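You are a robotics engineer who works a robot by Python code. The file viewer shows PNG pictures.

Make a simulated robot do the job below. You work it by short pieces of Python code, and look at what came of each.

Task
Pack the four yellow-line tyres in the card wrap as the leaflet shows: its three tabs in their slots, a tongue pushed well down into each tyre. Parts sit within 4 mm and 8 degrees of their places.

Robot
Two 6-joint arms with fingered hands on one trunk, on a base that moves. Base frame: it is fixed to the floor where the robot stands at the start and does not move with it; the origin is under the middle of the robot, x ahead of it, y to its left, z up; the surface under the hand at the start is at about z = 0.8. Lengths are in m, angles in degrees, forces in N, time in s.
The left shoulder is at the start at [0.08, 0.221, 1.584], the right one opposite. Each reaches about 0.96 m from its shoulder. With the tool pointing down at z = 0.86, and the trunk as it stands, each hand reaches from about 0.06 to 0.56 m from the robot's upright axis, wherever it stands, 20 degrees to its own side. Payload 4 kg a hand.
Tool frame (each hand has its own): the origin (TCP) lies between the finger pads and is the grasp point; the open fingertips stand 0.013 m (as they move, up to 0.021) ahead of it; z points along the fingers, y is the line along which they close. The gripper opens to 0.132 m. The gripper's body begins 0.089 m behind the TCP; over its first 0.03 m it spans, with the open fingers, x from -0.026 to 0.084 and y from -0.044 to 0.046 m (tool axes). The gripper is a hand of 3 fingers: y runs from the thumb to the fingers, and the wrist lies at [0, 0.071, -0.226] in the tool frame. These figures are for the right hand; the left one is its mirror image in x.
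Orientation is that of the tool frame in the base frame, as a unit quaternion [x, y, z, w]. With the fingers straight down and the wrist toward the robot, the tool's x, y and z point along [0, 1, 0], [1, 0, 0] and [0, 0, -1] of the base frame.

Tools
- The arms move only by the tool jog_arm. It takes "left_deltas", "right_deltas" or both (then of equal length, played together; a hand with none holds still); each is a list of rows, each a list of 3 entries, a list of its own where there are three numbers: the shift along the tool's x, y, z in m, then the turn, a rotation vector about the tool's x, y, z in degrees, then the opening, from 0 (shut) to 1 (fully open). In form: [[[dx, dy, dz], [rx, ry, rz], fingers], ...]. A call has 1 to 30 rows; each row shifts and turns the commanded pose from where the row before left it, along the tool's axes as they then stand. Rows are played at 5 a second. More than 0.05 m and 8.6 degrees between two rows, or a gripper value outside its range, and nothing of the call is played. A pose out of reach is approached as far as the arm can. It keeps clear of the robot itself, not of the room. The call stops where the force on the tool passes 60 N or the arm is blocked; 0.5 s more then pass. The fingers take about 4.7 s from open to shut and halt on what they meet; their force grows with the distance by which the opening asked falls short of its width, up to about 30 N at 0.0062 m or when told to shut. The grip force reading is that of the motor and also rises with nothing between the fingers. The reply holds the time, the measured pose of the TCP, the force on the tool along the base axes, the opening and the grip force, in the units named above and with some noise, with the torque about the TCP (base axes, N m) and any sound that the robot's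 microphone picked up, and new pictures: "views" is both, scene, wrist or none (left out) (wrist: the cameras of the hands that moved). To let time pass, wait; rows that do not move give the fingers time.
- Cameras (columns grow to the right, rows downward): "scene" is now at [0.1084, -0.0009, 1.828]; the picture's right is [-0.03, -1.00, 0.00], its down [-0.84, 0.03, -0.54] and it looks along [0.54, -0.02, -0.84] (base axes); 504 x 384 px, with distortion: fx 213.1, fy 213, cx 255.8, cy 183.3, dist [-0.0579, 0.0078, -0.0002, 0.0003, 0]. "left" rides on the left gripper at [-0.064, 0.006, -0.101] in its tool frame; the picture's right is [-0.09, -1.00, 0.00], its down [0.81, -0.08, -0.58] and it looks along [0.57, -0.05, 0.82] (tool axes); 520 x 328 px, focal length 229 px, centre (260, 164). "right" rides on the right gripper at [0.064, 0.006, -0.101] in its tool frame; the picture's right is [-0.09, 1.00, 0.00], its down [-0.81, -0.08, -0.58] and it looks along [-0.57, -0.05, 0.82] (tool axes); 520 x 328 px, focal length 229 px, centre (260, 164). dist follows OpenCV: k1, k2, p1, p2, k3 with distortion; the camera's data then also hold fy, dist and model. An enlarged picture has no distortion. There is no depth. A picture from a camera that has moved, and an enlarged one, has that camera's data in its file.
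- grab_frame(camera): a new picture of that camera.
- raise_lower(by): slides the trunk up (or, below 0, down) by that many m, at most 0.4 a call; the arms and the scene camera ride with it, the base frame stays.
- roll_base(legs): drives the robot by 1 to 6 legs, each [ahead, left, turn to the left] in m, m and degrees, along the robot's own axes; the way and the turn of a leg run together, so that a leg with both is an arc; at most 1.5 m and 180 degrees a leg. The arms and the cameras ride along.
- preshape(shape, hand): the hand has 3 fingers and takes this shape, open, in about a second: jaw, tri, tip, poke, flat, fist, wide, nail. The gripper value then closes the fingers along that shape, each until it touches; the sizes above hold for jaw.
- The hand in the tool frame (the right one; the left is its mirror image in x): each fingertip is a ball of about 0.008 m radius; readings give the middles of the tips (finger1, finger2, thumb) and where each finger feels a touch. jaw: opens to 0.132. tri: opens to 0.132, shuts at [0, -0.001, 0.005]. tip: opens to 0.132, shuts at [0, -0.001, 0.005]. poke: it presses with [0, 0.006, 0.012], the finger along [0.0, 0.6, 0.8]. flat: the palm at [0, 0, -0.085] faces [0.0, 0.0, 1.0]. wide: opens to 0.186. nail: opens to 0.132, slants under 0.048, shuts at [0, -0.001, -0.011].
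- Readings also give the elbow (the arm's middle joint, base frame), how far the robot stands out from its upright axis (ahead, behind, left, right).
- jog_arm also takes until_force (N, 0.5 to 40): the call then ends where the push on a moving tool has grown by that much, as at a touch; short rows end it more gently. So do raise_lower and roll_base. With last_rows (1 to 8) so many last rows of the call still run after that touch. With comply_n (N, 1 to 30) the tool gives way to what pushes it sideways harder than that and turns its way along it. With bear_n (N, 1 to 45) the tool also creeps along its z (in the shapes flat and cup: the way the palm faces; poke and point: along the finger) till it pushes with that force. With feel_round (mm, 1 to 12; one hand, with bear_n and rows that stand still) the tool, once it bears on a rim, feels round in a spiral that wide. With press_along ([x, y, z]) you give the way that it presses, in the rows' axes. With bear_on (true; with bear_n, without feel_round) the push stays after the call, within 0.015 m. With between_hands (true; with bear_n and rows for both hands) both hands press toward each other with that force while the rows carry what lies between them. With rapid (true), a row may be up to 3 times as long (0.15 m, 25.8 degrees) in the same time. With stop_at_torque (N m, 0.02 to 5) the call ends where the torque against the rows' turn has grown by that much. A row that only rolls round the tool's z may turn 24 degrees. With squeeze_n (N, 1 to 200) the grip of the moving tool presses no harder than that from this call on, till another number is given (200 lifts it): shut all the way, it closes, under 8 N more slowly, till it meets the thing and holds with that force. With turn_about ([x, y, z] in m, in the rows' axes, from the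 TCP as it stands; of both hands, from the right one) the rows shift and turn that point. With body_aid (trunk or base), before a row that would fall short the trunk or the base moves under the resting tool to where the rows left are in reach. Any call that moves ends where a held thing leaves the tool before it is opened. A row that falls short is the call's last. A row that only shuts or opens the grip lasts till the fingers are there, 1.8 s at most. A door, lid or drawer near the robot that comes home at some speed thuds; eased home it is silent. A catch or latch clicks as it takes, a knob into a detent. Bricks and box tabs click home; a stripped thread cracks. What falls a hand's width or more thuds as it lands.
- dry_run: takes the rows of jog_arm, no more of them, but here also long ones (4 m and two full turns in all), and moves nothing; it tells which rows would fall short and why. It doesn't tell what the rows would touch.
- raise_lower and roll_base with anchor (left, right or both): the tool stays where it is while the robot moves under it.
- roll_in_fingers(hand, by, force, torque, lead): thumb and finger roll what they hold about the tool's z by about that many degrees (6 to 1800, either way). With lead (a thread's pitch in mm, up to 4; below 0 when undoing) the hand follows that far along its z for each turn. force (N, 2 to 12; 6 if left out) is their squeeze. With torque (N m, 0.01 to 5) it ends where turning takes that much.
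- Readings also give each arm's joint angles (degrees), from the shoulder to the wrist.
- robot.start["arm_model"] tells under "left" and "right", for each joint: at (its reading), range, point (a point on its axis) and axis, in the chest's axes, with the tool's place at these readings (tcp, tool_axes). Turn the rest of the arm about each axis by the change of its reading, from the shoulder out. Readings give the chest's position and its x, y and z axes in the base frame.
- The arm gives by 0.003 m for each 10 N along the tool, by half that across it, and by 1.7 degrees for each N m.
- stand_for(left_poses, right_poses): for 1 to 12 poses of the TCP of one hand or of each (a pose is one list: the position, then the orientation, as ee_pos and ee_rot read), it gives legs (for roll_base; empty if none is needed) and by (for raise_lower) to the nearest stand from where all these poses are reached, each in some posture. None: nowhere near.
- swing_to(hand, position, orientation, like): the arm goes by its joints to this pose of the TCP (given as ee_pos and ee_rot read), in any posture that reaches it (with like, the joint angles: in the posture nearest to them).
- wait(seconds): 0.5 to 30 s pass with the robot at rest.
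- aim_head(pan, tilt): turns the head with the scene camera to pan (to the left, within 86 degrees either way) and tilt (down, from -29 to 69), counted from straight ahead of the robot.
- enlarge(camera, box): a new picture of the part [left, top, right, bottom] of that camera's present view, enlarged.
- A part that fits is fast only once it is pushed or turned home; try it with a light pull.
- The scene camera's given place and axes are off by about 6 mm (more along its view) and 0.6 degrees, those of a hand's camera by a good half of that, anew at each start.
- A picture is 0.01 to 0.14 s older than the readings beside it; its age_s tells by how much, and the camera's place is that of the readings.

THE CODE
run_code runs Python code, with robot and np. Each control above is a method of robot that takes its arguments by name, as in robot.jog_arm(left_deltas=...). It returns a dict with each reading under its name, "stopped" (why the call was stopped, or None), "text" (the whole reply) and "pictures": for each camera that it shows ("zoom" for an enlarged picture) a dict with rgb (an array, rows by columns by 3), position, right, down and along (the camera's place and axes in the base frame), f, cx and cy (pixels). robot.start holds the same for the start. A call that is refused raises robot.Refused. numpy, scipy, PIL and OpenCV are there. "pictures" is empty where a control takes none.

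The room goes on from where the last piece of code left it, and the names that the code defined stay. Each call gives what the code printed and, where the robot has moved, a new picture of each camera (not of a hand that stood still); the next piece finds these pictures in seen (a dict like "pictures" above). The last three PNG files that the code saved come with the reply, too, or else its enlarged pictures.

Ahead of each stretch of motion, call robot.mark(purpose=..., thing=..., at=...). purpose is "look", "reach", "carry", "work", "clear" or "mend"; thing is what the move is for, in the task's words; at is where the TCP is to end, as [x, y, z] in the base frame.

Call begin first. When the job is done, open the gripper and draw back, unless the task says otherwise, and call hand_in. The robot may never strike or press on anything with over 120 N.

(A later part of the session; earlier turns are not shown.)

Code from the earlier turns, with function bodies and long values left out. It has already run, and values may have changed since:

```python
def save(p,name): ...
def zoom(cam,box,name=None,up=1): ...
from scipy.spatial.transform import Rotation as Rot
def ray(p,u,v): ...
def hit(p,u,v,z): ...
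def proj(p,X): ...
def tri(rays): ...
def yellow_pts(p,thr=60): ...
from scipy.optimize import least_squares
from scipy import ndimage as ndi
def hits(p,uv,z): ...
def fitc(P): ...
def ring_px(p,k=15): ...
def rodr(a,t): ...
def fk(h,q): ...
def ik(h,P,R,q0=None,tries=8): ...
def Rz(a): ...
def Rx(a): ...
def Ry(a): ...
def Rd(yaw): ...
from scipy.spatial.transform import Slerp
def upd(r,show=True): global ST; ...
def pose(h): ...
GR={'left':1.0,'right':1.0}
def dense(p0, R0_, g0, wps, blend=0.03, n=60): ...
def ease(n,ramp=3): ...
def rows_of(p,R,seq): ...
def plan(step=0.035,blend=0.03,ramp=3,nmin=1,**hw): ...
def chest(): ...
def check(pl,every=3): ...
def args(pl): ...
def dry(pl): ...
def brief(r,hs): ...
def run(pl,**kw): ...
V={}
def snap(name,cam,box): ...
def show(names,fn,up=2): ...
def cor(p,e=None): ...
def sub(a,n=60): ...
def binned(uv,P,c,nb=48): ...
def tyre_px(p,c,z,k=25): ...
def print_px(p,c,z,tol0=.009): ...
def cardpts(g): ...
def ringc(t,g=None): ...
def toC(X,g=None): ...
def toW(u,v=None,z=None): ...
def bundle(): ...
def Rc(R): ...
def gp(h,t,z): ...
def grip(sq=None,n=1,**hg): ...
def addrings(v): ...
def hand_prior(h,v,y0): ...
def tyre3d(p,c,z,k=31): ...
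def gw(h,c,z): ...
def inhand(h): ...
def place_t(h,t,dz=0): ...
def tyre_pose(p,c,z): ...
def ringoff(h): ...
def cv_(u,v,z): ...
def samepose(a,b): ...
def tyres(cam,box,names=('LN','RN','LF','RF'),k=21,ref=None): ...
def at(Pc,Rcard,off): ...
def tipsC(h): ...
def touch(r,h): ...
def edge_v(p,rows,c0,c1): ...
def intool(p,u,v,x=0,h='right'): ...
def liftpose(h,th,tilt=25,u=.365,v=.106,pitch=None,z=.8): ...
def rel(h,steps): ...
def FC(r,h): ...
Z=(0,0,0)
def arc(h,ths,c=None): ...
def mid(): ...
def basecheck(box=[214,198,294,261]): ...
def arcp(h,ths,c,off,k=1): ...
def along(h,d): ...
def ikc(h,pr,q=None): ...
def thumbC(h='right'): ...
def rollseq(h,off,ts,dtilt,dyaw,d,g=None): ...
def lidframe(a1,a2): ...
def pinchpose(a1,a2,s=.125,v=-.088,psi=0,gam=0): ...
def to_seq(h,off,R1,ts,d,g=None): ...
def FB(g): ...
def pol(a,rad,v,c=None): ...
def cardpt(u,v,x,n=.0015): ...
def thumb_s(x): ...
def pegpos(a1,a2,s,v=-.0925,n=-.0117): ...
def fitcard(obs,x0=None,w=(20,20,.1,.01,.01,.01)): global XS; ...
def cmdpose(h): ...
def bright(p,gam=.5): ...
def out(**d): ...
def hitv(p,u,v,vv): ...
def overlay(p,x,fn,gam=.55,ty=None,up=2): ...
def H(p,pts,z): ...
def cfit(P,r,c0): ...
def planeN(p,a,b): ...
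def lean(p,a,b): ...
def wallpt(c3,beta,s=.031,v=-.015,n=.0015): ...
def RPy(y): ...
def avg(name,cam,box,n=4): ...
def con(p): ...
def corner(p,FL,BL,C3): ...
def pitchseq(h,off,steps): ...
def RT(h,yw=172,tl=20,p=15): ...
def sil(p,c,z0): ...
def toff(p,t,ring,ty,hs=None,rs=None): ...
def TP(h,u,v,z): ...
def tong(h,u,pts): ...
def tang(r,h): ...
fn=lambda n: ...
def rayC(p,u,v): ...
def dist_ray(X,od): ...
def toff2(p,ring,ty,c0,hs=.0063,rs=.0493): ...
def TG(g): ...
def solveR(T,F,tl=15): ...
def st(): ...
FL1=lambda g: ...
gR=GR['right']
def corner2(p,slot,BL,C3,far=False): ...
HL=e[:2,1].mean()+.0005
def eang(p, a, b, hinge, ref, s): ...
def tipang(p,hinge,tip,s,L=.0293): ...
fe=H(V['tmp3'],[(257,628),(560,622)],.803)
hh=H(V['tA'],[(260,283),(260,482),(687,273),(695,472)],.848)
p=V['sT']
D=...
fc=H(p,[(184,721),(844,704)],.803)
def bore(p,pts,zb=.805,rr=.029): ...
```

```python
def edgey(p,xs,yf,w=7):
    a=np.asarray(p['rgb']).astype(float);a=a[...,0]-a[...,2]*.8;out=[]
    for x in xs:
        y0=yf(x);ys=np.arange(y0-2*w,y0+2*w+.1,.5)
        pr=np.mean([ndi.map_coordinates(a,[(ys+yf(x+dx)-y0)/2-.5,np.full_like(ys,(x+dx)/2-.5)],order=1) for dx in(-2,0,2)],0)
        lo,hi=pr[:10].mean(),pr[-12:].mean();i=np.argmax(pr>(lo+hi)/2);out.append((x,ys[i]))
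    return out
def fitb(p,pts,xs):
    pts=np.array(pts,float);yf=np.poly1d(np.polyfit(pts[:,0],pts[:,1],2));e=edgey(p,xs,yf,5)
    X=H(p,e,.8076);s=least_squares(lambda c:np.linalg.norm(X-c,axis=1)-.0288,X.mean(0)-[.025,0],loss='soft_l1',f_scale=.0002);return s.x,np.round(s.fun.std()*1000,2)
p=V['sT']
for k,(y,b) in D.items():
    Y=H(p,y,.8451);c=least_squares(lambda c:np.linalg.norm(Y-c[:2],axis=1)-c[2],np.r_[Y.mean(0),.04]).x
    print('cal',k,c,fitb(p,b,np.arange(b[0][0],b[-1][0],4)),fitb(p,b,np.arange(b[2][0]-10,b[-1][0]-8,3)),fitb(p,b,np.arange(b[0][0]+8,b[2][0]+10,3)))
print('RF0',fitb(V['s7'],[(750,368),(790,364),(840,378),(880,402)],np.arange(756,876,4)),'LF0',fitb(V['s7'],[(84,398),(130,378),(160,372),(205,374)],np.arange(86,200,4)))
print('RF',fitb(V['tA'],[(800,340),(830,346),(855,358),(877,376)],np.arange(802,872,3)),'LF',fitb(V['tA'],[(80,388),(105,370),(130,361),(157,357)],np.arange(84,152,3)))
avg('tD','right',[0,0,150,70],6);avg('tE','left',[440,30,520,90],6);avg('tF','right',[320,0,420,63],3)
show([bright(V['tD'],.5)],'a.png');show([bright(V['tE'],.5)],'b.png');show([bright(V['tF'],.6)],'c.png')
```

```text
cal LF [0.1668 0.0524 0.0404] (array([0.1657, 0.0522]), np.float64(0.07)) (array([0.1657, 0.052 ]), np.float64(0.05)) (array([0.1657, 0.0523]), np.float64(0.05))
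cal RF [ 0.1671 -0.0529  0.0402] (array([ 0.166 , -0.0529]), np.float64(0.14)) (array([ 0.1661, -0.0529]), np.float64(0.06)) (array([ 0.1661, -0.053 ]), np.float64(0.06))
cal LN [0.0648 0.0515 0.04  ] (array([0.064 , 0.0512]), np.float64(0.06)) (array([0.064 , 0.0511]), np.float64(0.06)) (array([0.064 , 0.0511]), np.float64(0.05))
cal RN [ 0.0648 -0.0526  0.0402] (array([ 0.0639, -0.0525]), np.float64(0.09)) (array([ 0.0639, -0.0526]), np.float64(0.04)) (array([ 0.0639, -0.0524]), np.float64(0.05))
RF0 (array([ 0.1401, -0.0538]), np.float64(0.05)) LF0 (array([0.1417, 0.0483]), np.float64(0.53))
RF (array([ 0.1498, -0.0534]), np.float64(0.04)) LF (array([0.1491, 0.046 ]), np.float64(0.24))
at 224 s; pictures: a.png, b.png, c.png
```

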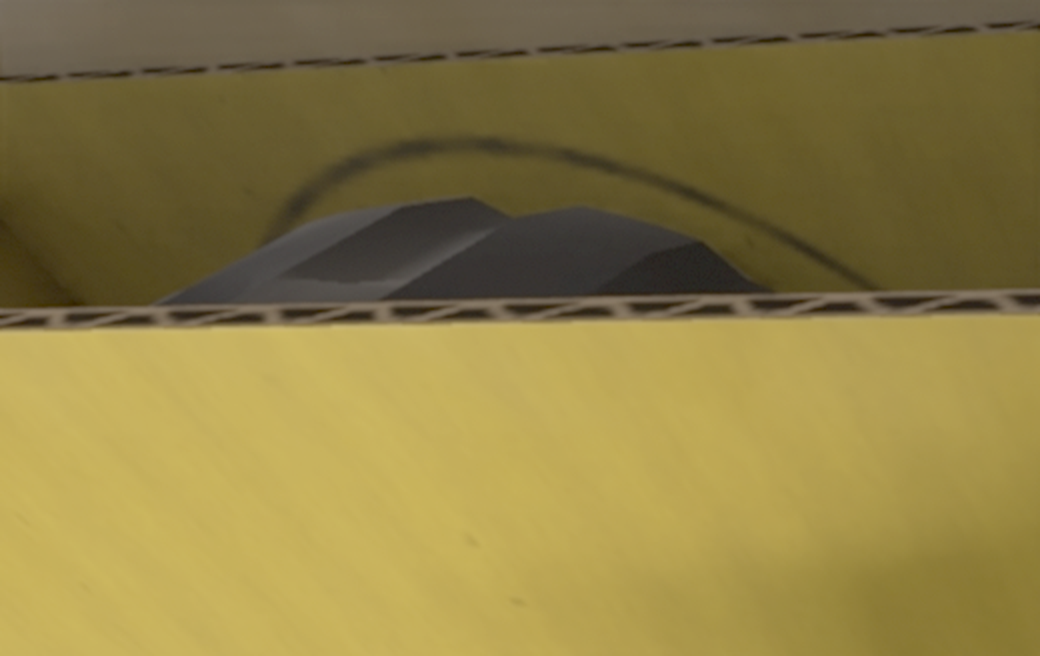

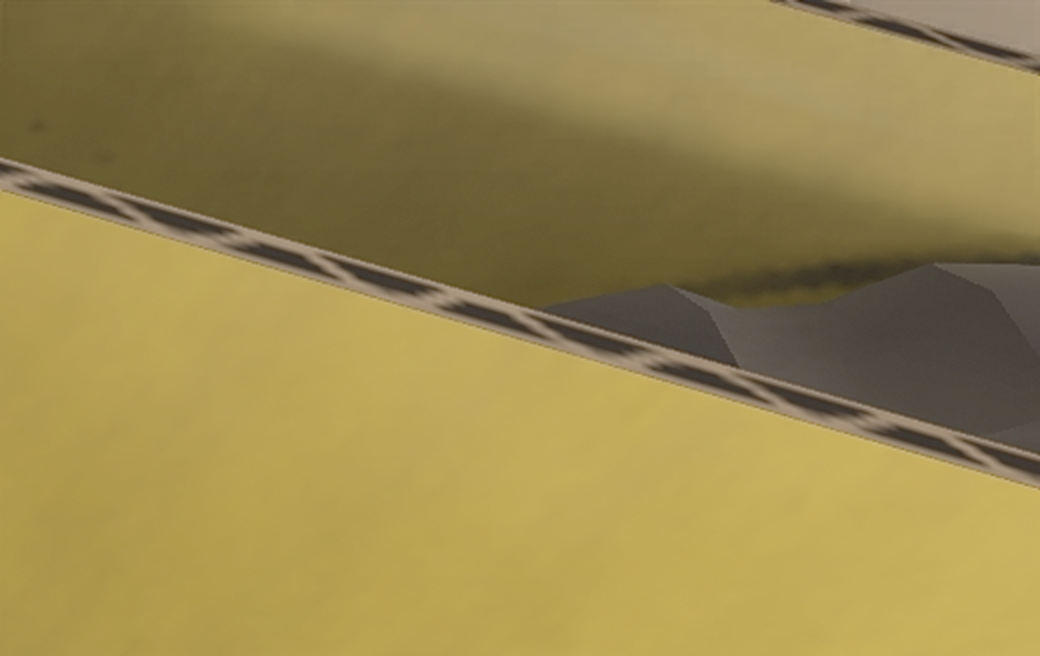

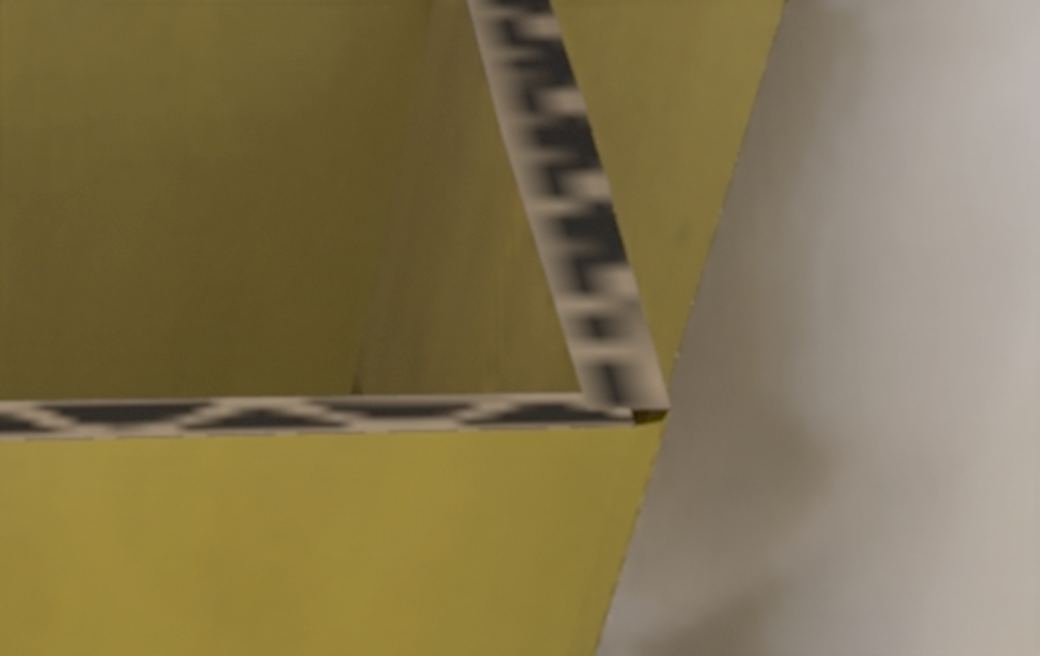

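```python
toff2(V['tD'],[(275,232),(310,192),(360,162),(420,147),(490,146),(570,156),(680,190),(780,236),(865,284)],[(470,197),(582,207),(700,241)],(.15,-.057))
refR=H(V['tD'],[(470,197),(700,241)],.8093)-H(V['tD'],[(750,242)],.803);print(refR)
HLn,HL=HL,.0308;uLF=.1520
pts=[(.108,.047,.867),(.126,.047,.870),(.144,.0465,.868),(.151,.0463,.862)]+[(uLF,HL+d,.847-h) for d,h in ((.0155,-.008),(.0155,-.002),(.015,.004),(.014,.010),(.012,.015),(.0095,.019),(.0065,.0205),(.0042,.021),(.0028,.021))]
pl=dict(left=[TP('left',*p) for p in pts]);pl['left']+=[pl['left'][-1]]*2
robot.mark(purpose='work',thing='the far left tongue',at=list(map(float,pl['left'][-1][0])))
r=run(pl);st();print(r['stopped'],tang(r,'left'))
avg('tmp','right',[0,0,150,70],4);avg('tmp2','left',[380,10,520,100],3);snap('tmp3','scene',[210,190,302,275])
show([bright(V['tmp'],.5)],'a.png');show([bright(V['tmp2'],.55)],'b.png');show(['tmp3'],'c.png')
```

```text
ring [ 0.1548 -0.0564] off [-5.4928  2.7157] res 0.19 0.04 radial [(-97, -2.4), (-108, -1.2), (-119, 0.0)]
[[ 0.0169 -0.0062]
 [-0.0016 -0.0025]]
left pos [0.6828 0.0381 0.8522] F [0.4, 2.7, 0.4] T [0.01, -0.03, 0.18] gap 0.1317 gf 0.0 q [-22.2, -8.5, 0.0, 113.3, 3.2, -76.4, -147.0]
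  > left_mean force: [1.09, 2.77, 1.02]
  > left_touch: [-, -, [0.0088, -0.0734, 0.0034]]
  > right_mean force: [-1.01, -1.6, 6.58]
  > right_still pressing with: 6
  > right_touch: [-, -, [0.0056, -0.065, 0.0116]]
  > left joints allow a turn about the tool's z of: [20.0, -60.0]
left [[0.0081, 0.0389, 0.8658], [0.0113, 0.0162, 0.8723], [0.1521, 0.0349, 0.8275]] F [0.2901 2.9626 1.02  ]
right [[-0.0166, -0.0652, 0.8281], [-0.0184, -0.0417, 0.8349], [0.0997, -0.0541, 0.8577]] F [-0.5334 -1.8154  6.58  ]
None (array([ 0.0006, -0.0084,  0.0035]), np.float64(112.76337910887676))
at 227 s; pictures: scene, left, a.png, b.png, c.png
```

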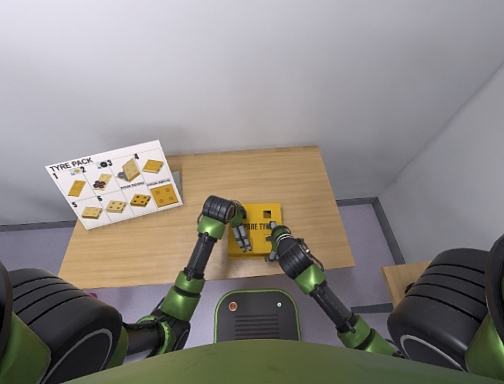

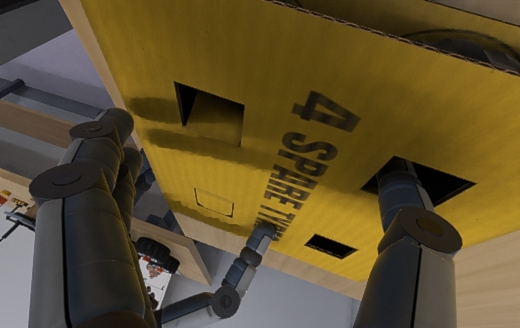

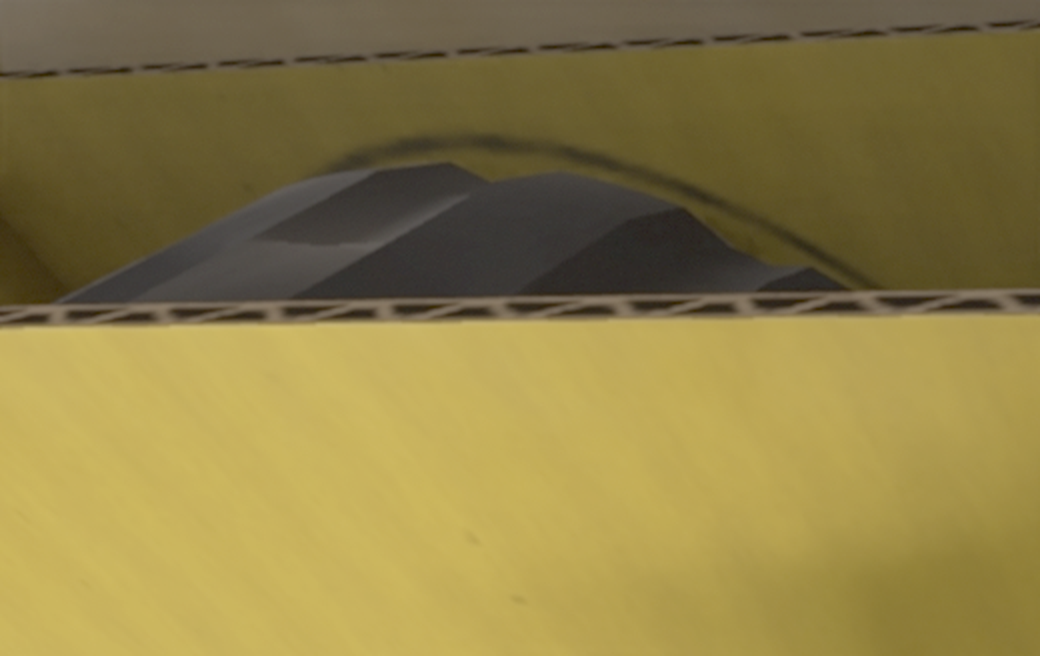

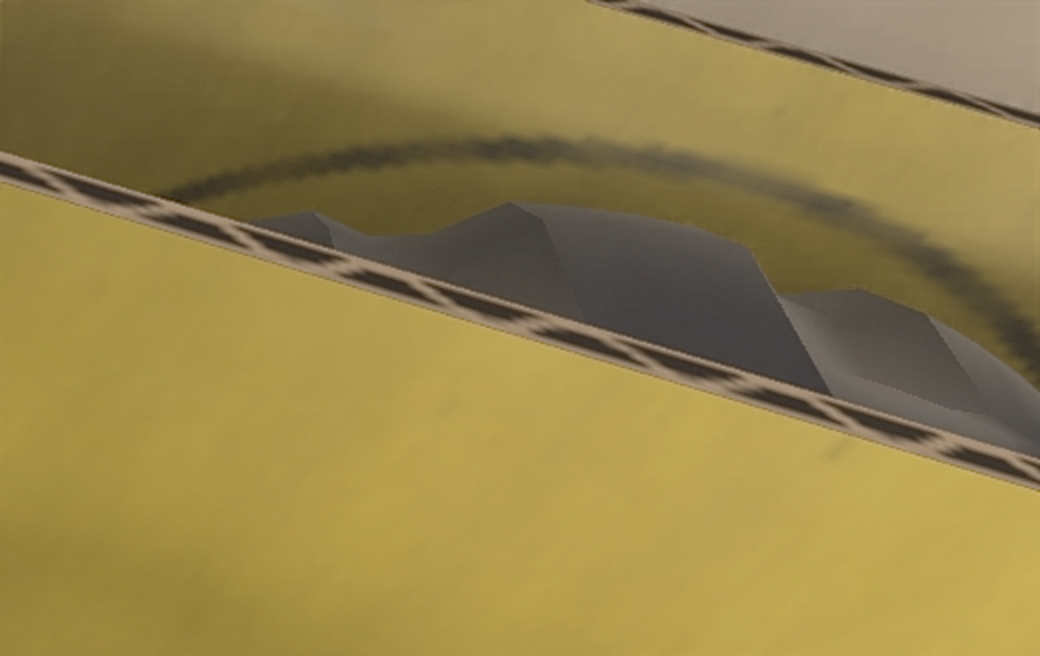

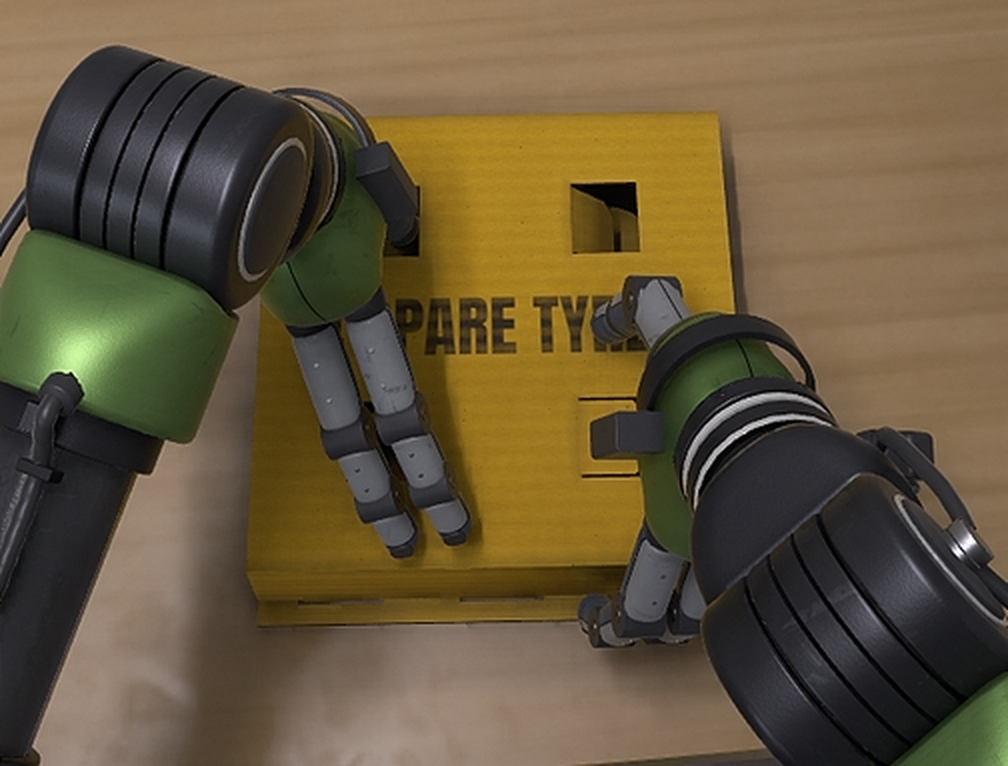

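```python
print('RF move',H(V['tmp'],[(450,162),(686,209)],.8093)-H(V['tD'],[(470,197),(700,241)],.8093),'base edge',H(V['tmp'],[(0,80),(1039,28)],.803)-H(V['tD'],[(0,84),(1039,29)],.803))
toff2(V['tmp2'],[(180,196),(260,174),(350,159),(440,151),(520,148),(620,155),(720,170),(830,204),(940,261),(1020,330)],[(315,212),(511,202),(750,248),(860,288),(1039,384)],(.15,.046))
avg('tA','scene',[236,205,276,225],6);show([bright(V['tA'],.5)],'a.png')
avg('tF','scene',[222,245,290,268],4);show([con(V['tF'])],'b.png')
```

```text
RF move [[-0.0016 -0.0017]
 [-0.0015 -0.0015]] base edge [[-0.0019  0.0004]
 [-0.001   0.0008]]
ring [0.1556 0.0447] off [-0.8723 -1.8545] res 0.1 0.54 radial [(116, -1.0), (105, -1.4), (90, -2.3), (83, -2.4), (68, -1.5)]
at 227 s; pictures: a.png, b.png
```

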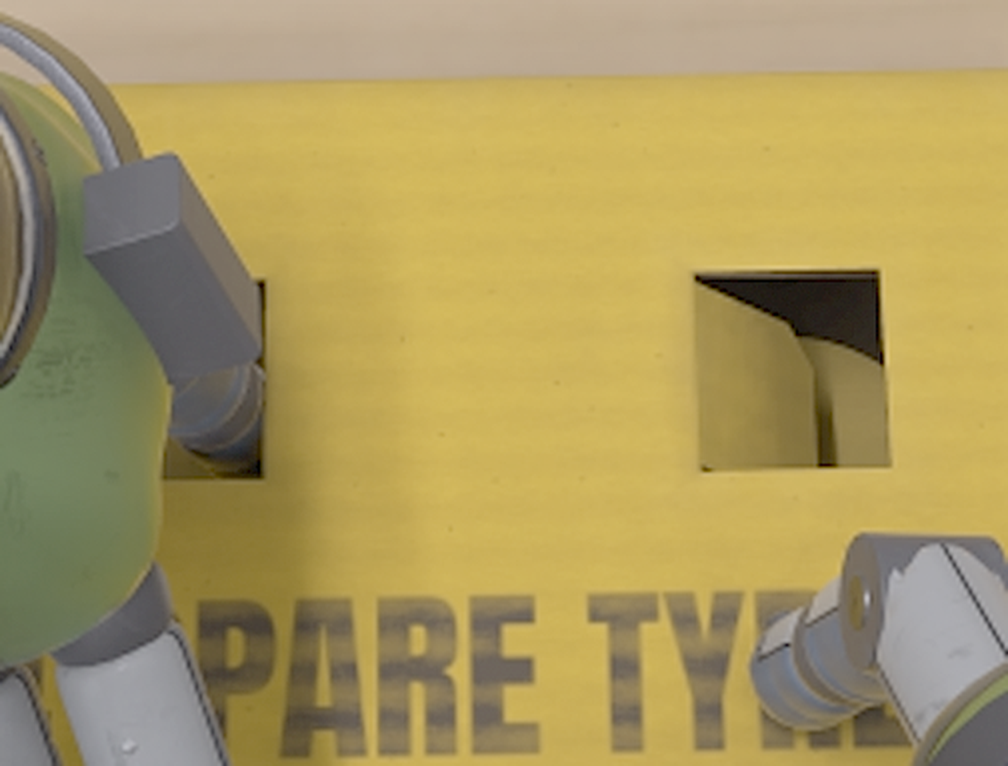

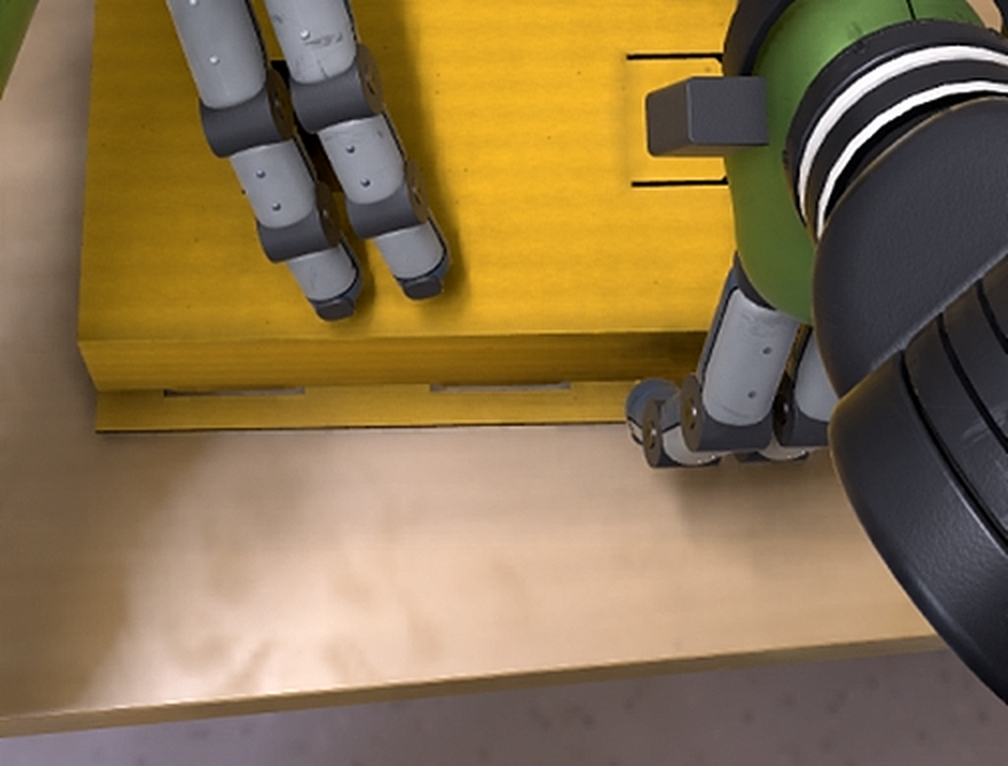

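```python
print('RF',fitb(V['tA'],[(803,336),(835,341),(860,351),(882,364)],np.arange(806,878,3)),H(V['tA'],[(266,280),(264,478),(694,273),(701,472)],.848),H(V['tF'],[(96,431),(620,421)],.803))
avg('rn0','right',[170,0,310,60],3)
u0=thumbC('left')[0];HLf=HL-.0005;HL=.0318;uLN=.0497
pts=[(u0,HLf+d,.847-h) for d,h in ((.0055,.0205),(.010,.019),(.0135,.015),(.016,.009),(.017,.002),(.017,-.006),(.016,-.016))]
pts+=[(u0-.006,.0465,.872),(u0-.025,.047,.876),(u0-.051,.047,.877),(u0-.077,.0473,.876),(uLN+.007,.0473,.872),(uLN+.001,.0473,.865)]
pl=dict(left=[TP('left',*p) for p in pts+[(uLN,HL+.0155,.857)]])
robot.mark(purpose='reach',thing='the near left tongue',at=list(map(float,pl['left'][-1][0])))
r=run(pl);st()
pts=[(uLN,HL+d,.847-h) for d,h in ((.0155,-.002),(.015,.004),(.014,.010),(.012,.015),(.0095,.019),(.0065,.0205),(.0035,.021),(.0018,.021),(.0008,.021))]
pl=dict(left=[TP('left',*p) for p in pts]);pl['left']+=[pl['left'][-1]]*2
robot.mark(purpose='work',thing='the near left tongue',at=list(map(float,pl['left'][-1][0])))
r=run(pl);st();print(r['stopped'],tang(r,'left'))
avg('tmp','right',[170,0,310,60],3);avg('tmp2','left',[380,10,520,100],3);avg('tA','scene',[236,205,276,225],6)
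show([np.vstack([bright(V['rn0'],.55)[:180],bright(V['tmp'],.55)[:180]])],'a.png');show([bright(V['tmp2'],.55)],'b.png');show([bright(V['tA'],.5)],'c.png')
```

```text
RF (array([ 0.1499, -0.0566]), np.float64(0.03)) [[ 0.173   0.0293]
 [ 0.1383  0.0297]
 [ 0.1723 -0.0408]
 [ 0.1374 -0.0404]] [[-0.0116  0.1018]
 [-0.0126 -0.0351]]
left pos [0.5861 0.0778 0.882 ] F [-0.4, 0.0, 1.1] T [0.0, -0.03, -0.01] gap 0.1321 gf 0.1 q [-28.2, -23.3, 0.0, 130.2, 0.9, -78.6, -141.1]
  > right_still pressing with: 6
  > right_touch: [-, -, [0.0045, -0.0646, 0.0122]]
  > left joints allow a turn about the tool's z of: [20.0, -50.0]
left [[-0.0957, 0.0511, 0.8959], [-0.0925, 0.0285, 0.9026], [0.0481, 0.046, 0.8569]] F [-0.3847 -0.1095  1.1   ]
right [[-0.0168, -0.0654, 0.8284], [-0.0187, -0.0418, 0.8351], [0.0995, -0.0539, 0.8576]] F [-0.9085 -1.9221  6.5   ]
left pos [0.5835 0.0656 0.8514] F [1.4, 2.3, 0.1] T [0.03, -0.08, 0.23] gap 0.1314 gf 0.1 q [-31.5, -22.9, 0.0, 124.9, -1.5, -73.8, -137.5]
  > left_mean force: [1.07, 2.8, 1.16]
  > left_touch: [-, -, [0.0082, -0.0741, 0.0031]]
  > right_mean force: [-0.55, -2.38, 5.99]
  > right_still pressing with: 6
  > right_touch: [-, -, [0.0043, -0.0655, 0.0131]]
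  > left joints allow a turn about the tool's z of: [20.0, -60.0]
left [[-0.0949, 0.038, 0.8654], [-0.0916, 0.0153, 0.8718], [0.0489, 0.0344, 0.8263]] F [0.2627 2.986  1.16  ]
right [[-0.0166, -0.0651, 0.8281], [-0.0185, -0.0414, 0.8347], [0.0998, -0.0535, 0.8571]] F [ 0.1225 -2.4397  5.99  ]
None (array([ 0.0013, -0.0077,  0.0034]), np.float64(113.67409844739574))
at 233 s; pictures: scene, left, a.png, b.png, c.png
```

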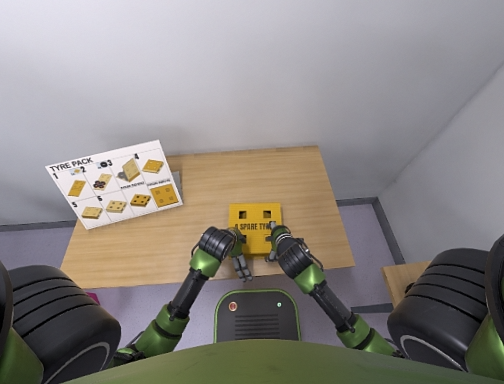

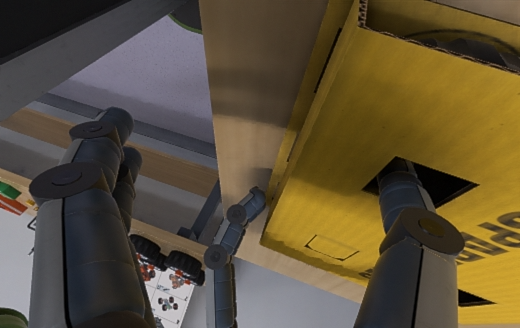

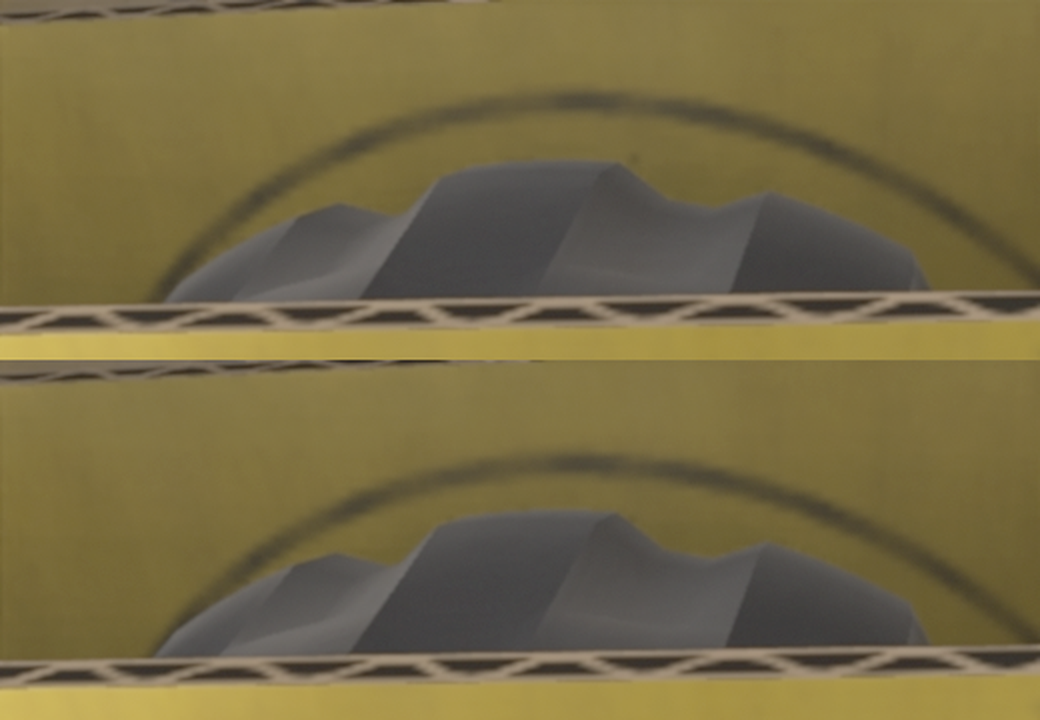

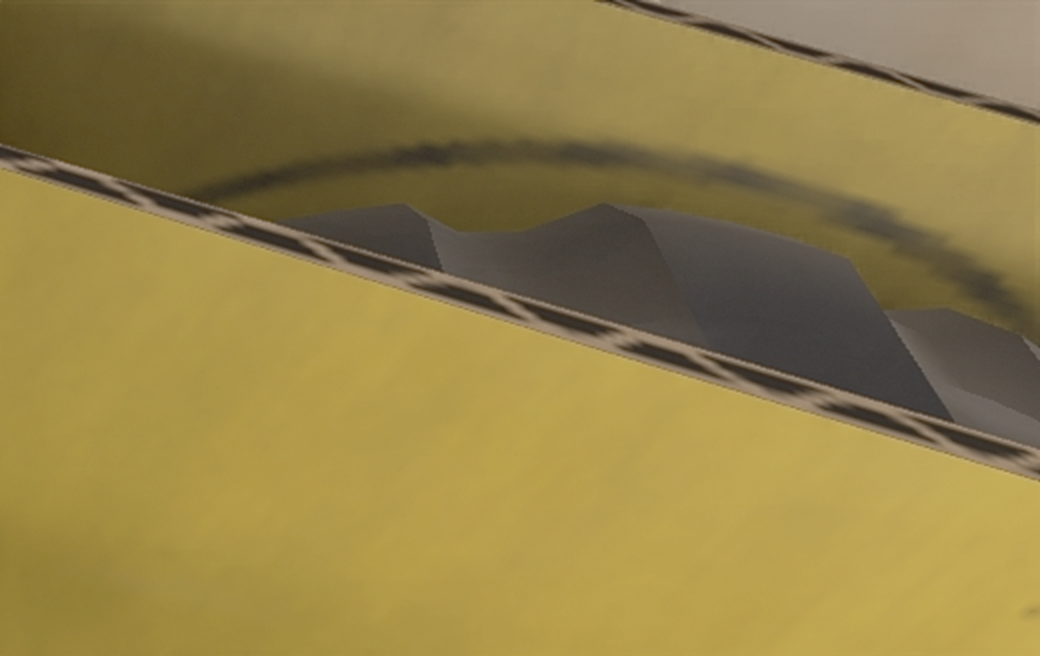

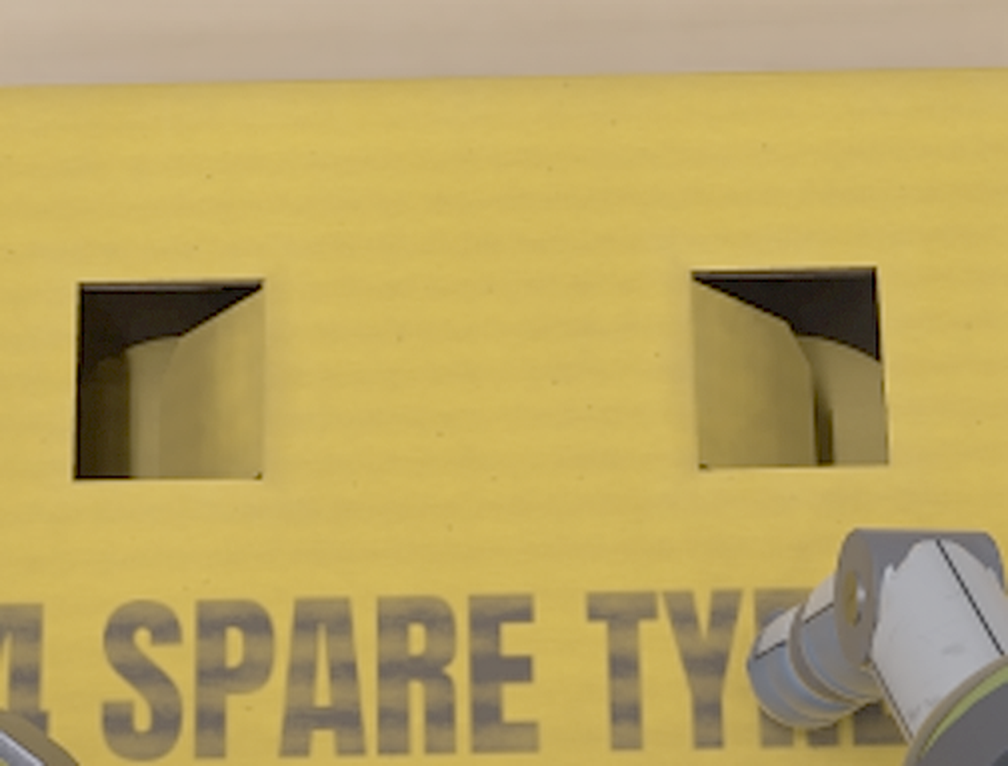

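```python
toff2(V['tmp'],[(165,285),(250,205),(345,150),(455,116),(580,104),(700,115),(820,150),(930,203),(1020,272)],[(165,285),(335,193),(440,165),(614,152),(767,182),(910,243)],(.05,-.055))
toff2(V['tmp2'],[(205,195),(280,175),(360,161),(450,153),(560,152),(660,160),(760,178),(850,209),(940,256),(1020,310)],[(290,218),(405,203),(604,203),(848,258),(947,308)],(.05,.046))
print('LF tongue',tipang(V['tA'],(263,440),(160,440),1),'LF',fitb(V['tA'],[(84,372),(110,356),(135,345),(178,335)],np.arange(134,176,3)),bore(V['tA'],[(84,372),(110,356),(135,345),(178,335)]))
u0=thumbC('left')[0]
pts=[(u0,HL+d,.847-h) for d,h in ((.005,.021),(.010,.019),(.0135,.015),(.016,.009),(.017,.002),(.017,-.006),(.016,-.016))]+[(u0+.006,HL+.015,.872),(u0+.022,HL+.016,.875),(u0+.040,HL+.018,.873),(u0+.049,HL+.019,.868),(u0+.051,HL+.019,.862)]
pl=dict(left=[TP('left',*p) for p in pts])
robot.mark(purpose='reach',thing="the card wrap's lid, to hold it down",at=list(map(float,pl['left'][-1][0])))
r=run(pl);st()
robot.mark(purpose='work',thing="hold the card wrap's lid down",at=list(map(float,pose('left')[0]+[0,0,-.005])))
r=run(dict(left=rel('left',[(0,0,-.001),(0,0,-.001)]+[Z]*3)),bear_n=6,bear_on=True,press_along=along('left',(0,0,-1)));st()
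snap('tmp3','scene',[210,190,302,275]);show(['tmp3'],'c.png')
```

```text
ring [ 0.0503 -0.0557] off [0.0421 1.5085] res 0.1 0.36 radial [(-56, -0.9), (-74, -1.7), (-83, -1.8), (-96, -1.5), (-107, -1.4), (-119, -1.2)]
ring [0.0524 0.0458] off [-1.0239 -1.4871] res 0.14 0.03 radial [(119, -0.8), (112, -1.0), (101, -1.3), (86, -1.5), (79, -1.7)]
LF tongue 55.0 LF (array([0.1525, 0.044 ]), np.float64(0.03)) [0.1539 0.0441]
left pos [0.6375 0.0669 0.888 ] F [1.0, -0.5, 0.1] T [0.0, 0.03, -0.01] gap 0.1315 gf 0.0 q [-22.3, -15.4, 0.0, 125.3, 3.7, -82.0, -146.6]
  > right_still pressing with: 6
  > right_touch: [-, -, [0.0056, -0.065, 0.0122]]
  > left joints allow a turn about the tool's z of: [20.0, -50.0]
left [[-0.0431, 0.0548, 0.9024], [-0.04, 0.0321, 0.909], [0.1004, 0.0496, 0.8625]] F [ 1.0987 -0.2072  0.1   ]
right [[-0.0163, -0.0657, 0.8286], [-0.0183, -0.0421, 0.8352], [0.0987, -0.0538, 0.8573]] F [ 0.5904 -0.2479  5.7   ]
left pos [0.6378 0.0662 0.8829] F [-1.7, 0.9, 6.2] T [-0.07, -0.41, 0.06] gap 0.1315 gf 0.1 q [-22.6, -16.0, 0.0, 124.9, 3.4, -80.1, -146.5]
  > left_mean force: [-1.07, 1.27, 5.2]
  > left_still pressing with: 6
  > left_touch: [-, -, [-0.005, -0.0825, 0.0102]]
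  > right_mean force: [-0.22, -0.8, 5.28]
  > right_still pressing with: 6
  > right_touch: [-, -, [0.0039, -0.0646, 0.0122]]
  > left joints allow a turn about the tool's z of: [20.0, -50.0]
left [[-0.0429, 0.0541, 0.8961], [-0.0398, 0.0315, 0.9029], [0.1014, 0.0486, 0.8583]] F [-1.3768  0.9286  5.2   ]
right [[-0.0168, -0.0655, 0.8285], [-0.0188, -0.0419, 0.8352], [0.0995, -0.0537, 0.8576]] F [ 0.0074 -0.8297  5.28  ]
at 237 s; pictures: scene, left, c.png
```

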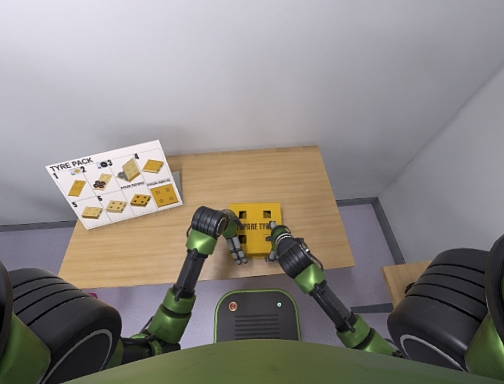

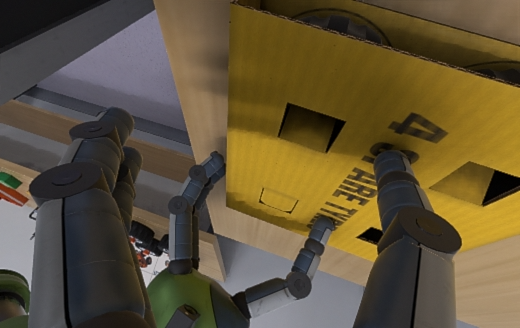

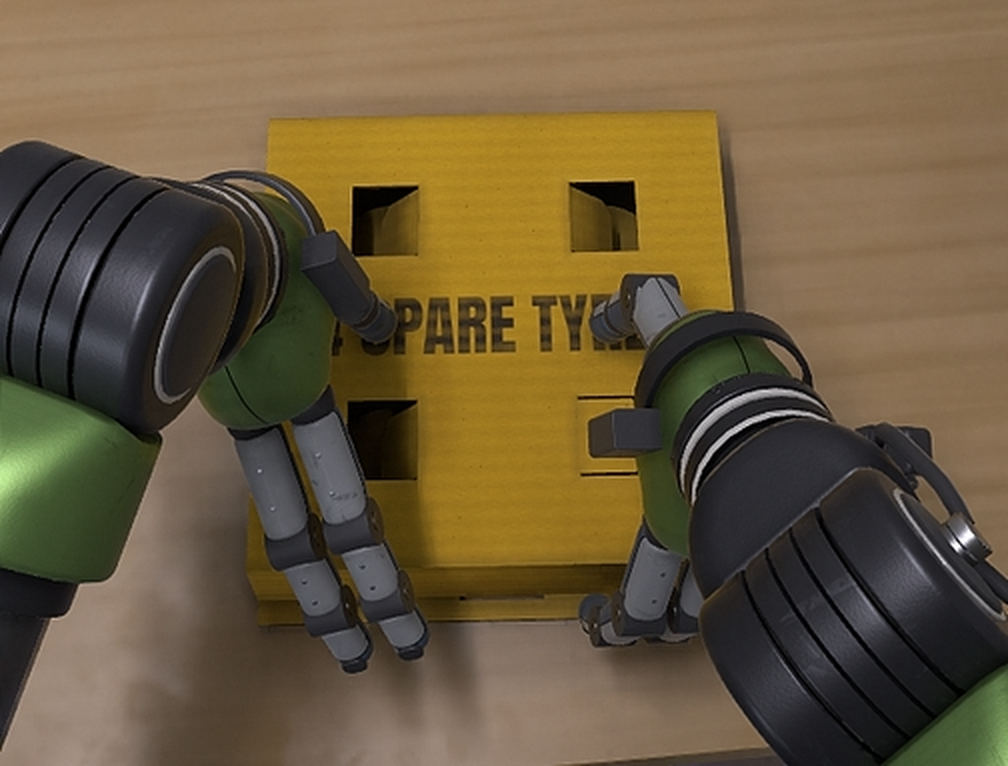

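```python
e=H(V['tmp3'],[(578,397),(581,477),(569,182),(572,252)],.848);print(e)
uRN=e[:2,0].mean()-.0025;HR=e[:2,1].mean()+.001;uRF=e[2:,0].mean()-.0025;HRf=e[2:,1].mean()+.001;print(uRN,HR,uRF,HRf)
Pr,Rr=pose('right');Pr=Pr-[0,0,.002];t0=toC(Pr+Rr@TG(gR));sl=Slerp([0,1],Rot.from_matrix([Rr,Rc(RT('right'))]))
ft,_=dense(t0,np.eye(3),1.,[([t0[0]-.002,t0[1],.873],),([uRN+.002,HR-.0155,.874],),([uRN,HR-.0155,.863],)],.008)
seq=[]
for t in ease(10,2)[0]:
    t=min(t,1);g=gR+(1-gR)*min(1,t*1.3);R=sl(np.clip((t-.05)/.85,0,1)).as_matrix();seq.append((toW(ft(t)[0])-R@TG(g),R,g))
Aa=dict(right_deltas=rows_of(Pr,Rr,seq));d=robot.dry_run(**Aa);print(d['text'][:60])
if 'every row' in d['text']:
    robot.mark(purpose='reach',thing='the near right tongue',at=list(map(float,seq[-1][0])))
    r=upd(robot.jog_arm(**Aa));GR['right']=1.;st()
    tc=tipsC('right')[2]
    if abs(tc[0]-uRN)<.005 and abs(tc[1]-HR+.0155)<.004:
        pts=[(uRN,HR-d,.847-h) for d,h in ((.0155,-.009),(.0155,-.002),(.015,.004),(.014,.010),(.012,.015),(.0095,.019),(.0065,.0205),(.0048,.021))]
        pl=dict(right=[TP('right',*p) for p in pts]);pl['right']+=[pl['right'][-1]]*2
        robot.mark(purpose='work',thing='the near right tongue',at=list(map(float,pl['right'][-1][0])))
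        r=run(pl,until_force=8);st();print(r['stopped'],tang(r,'right'))
avg('tmp','right',[0,0,150,95],4);avg('tmp2','left',[280,0,440,70],3);snap('tmp3','scene',[210,190,302,275])
show([bright(V['tmp'],.55)],'a.png');show([bright(V['tmp2'],.55)],'b.png');show(['tmp3'],'c.png')
```

```text
[[ 0.0701 -0.0395]
 [ 0.0351 -0.0392]
 [ 0.1727 -0.0401]
 [ 0.1378 -0.04  ]]
0.05013254105484371 -0.03836992026060565 0.15275445034217955 -0.03903684204561565
every row is in reach
right fingertips at the last pose, as 
left [[-0.0426, 0.0544, 0.8962], [-0.0395, 0.0318, 0.903], [0.1032, 0.0486, 0.8569]] F [-1.3872  0.125   6.5   ]
right [[-0.0929, -0.0593, 0.9008], [-0.0906, -0.0372, 0.908], [0.0525, -0.0553, 0.8609]] F [ 0.8101 -0.2893 -0.6   ]
right pos [ 0.5633 -0.0037  0.8517] F [0.3, -2.4, 0.2] T [-0.02, -0.01, -0.1] gap 0.1316 gf 0.0 q [-28.9, -24.5, 0.0, 125.8, -0.8, -73.3, -138.5]
  > left_mean force: [0.03, 1.45, 6.85]
  > left_still pressing with: 6
  > left_touch: [-, -, [-0.005, -0.0845, 0.0097]]
  > right_mean force: [-0.12, -1.78, 0.23]
  > right_touch: [-, -, [-0.008, -0.0739, 0.0052]]
  > right joints allow a turn about the tool's z of: [60.0, -20.0]
left [[-0.0429, 0.0536, 0.895], [-0.0398, 0.031, 0.9018], [0.102, 0.0486, 0.8571]] F [-0.3681  1.4028  6.85  ]
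right [[-0.0952, -0.0464, 0.8647], [-0.0929, -0.0243, 0.8719], [0.0477, -0.0429, 0.8263]] F [ 0.3718 -1.7449  0.23  ]
None (array([0.0012, 0.0083, 0.0016]), np.float64(100.68810112651883))
at 243 s; pictures: scene, right, a.png, b.png, c.png
```

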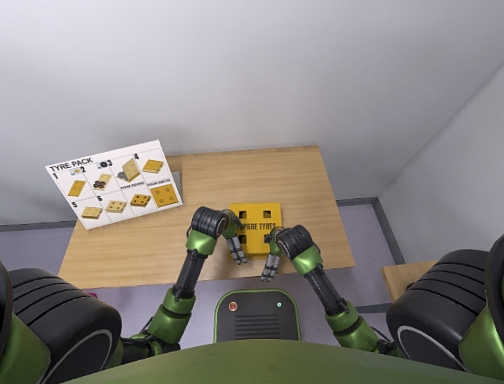

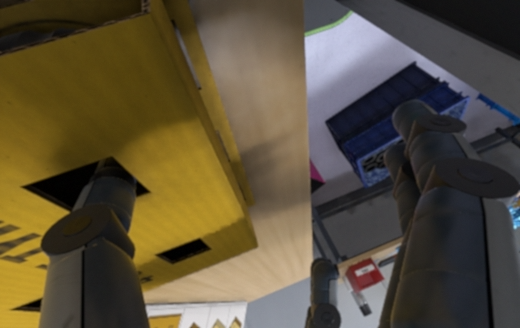

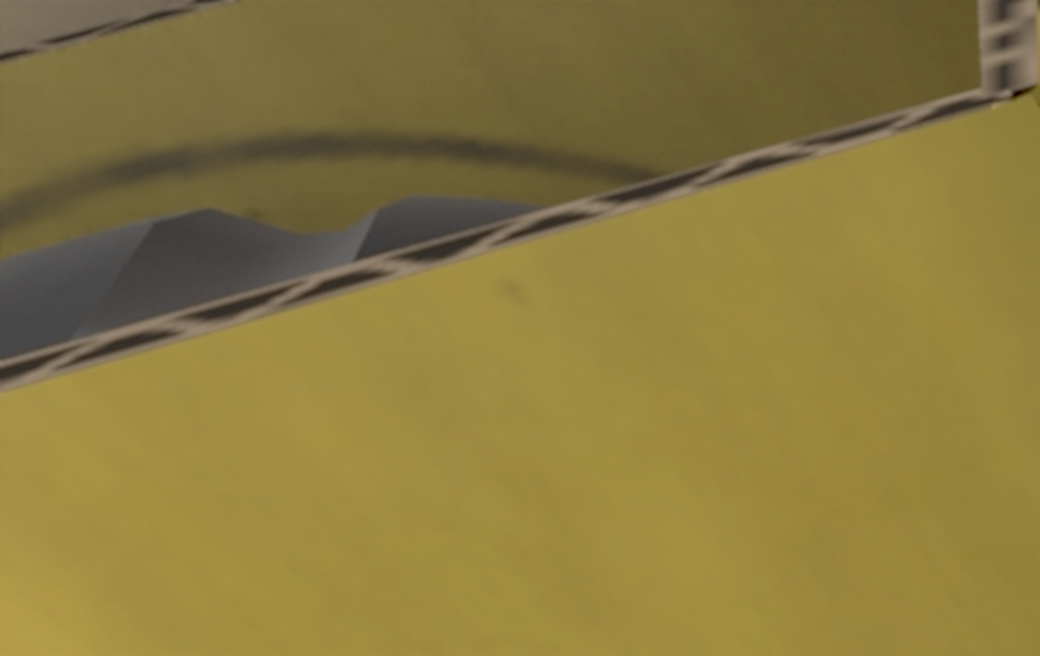

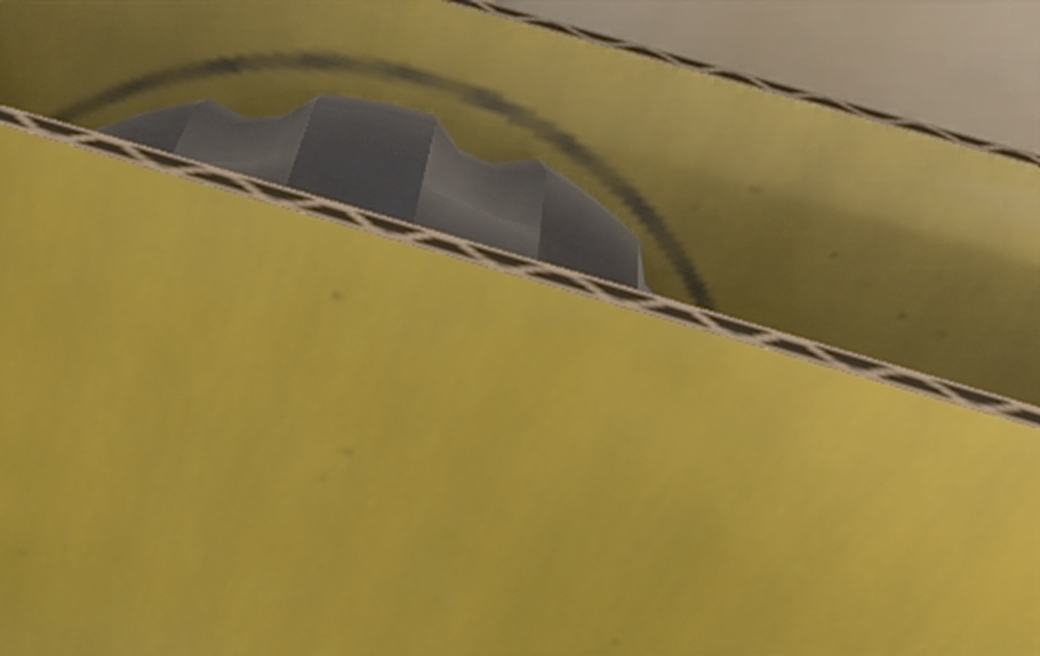

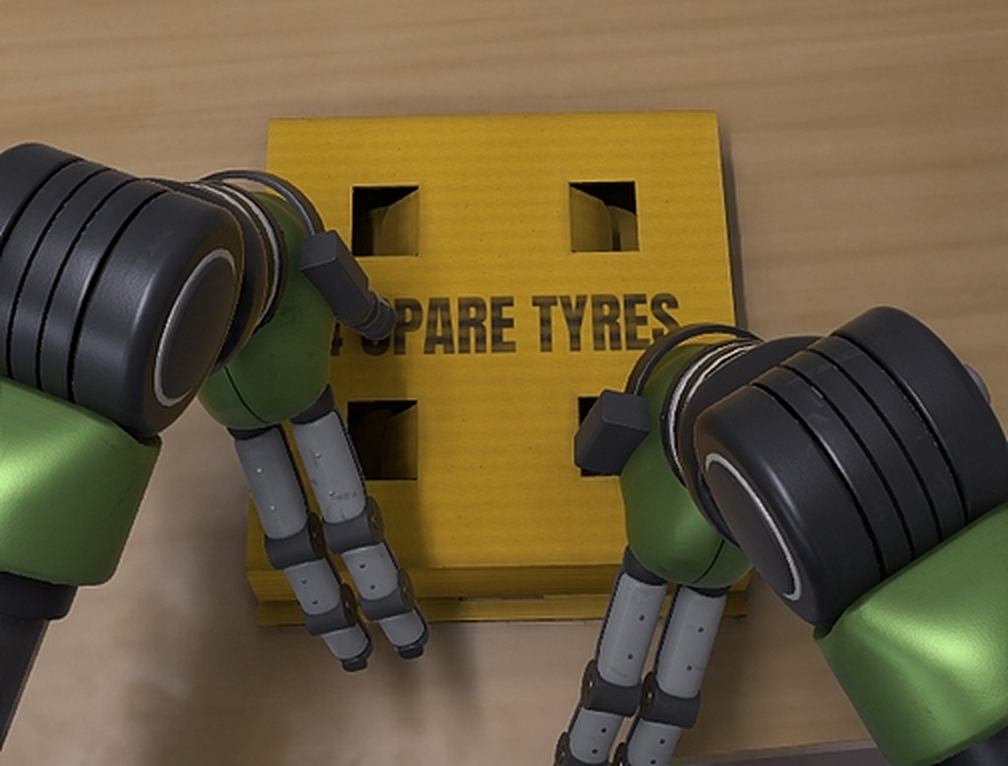

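```python
toff2(V['tmp'],[(10,207),(90,179),(180,159),(270,148),(370,145),(470,150),(560,161),(640,175)],[(0,260),(210,208),(415,195),(540,204)],(.05,-.055))
toff2(V['tmp2'],[(80,110),(150,81),(230,65),(310,61),(400,72),(490,100),(570,147),(640,208),(697,288)],[(105,127),(208,99),(318,95),(433,116),(540,160),(638,240)],(.05,.046))
```

```text
ring [ 0.0503 -0.0549] off [-0.7681  1.5222] res 0.12 0.12 radial [(-85, -1.5), (-97, -1.5), (-109, -1.2), (-115, -1.0)]
ring [0.0514 0.0462] off [ 0.5511 -1.4086] res 0.1 0.1 radial [(122, -1.6), (111, -1.4), (100, -1.5), (88, -1.4), (76, -1.2), (63, -1.1)]
at 243 s; pictures: none, as the robot has not moved
```

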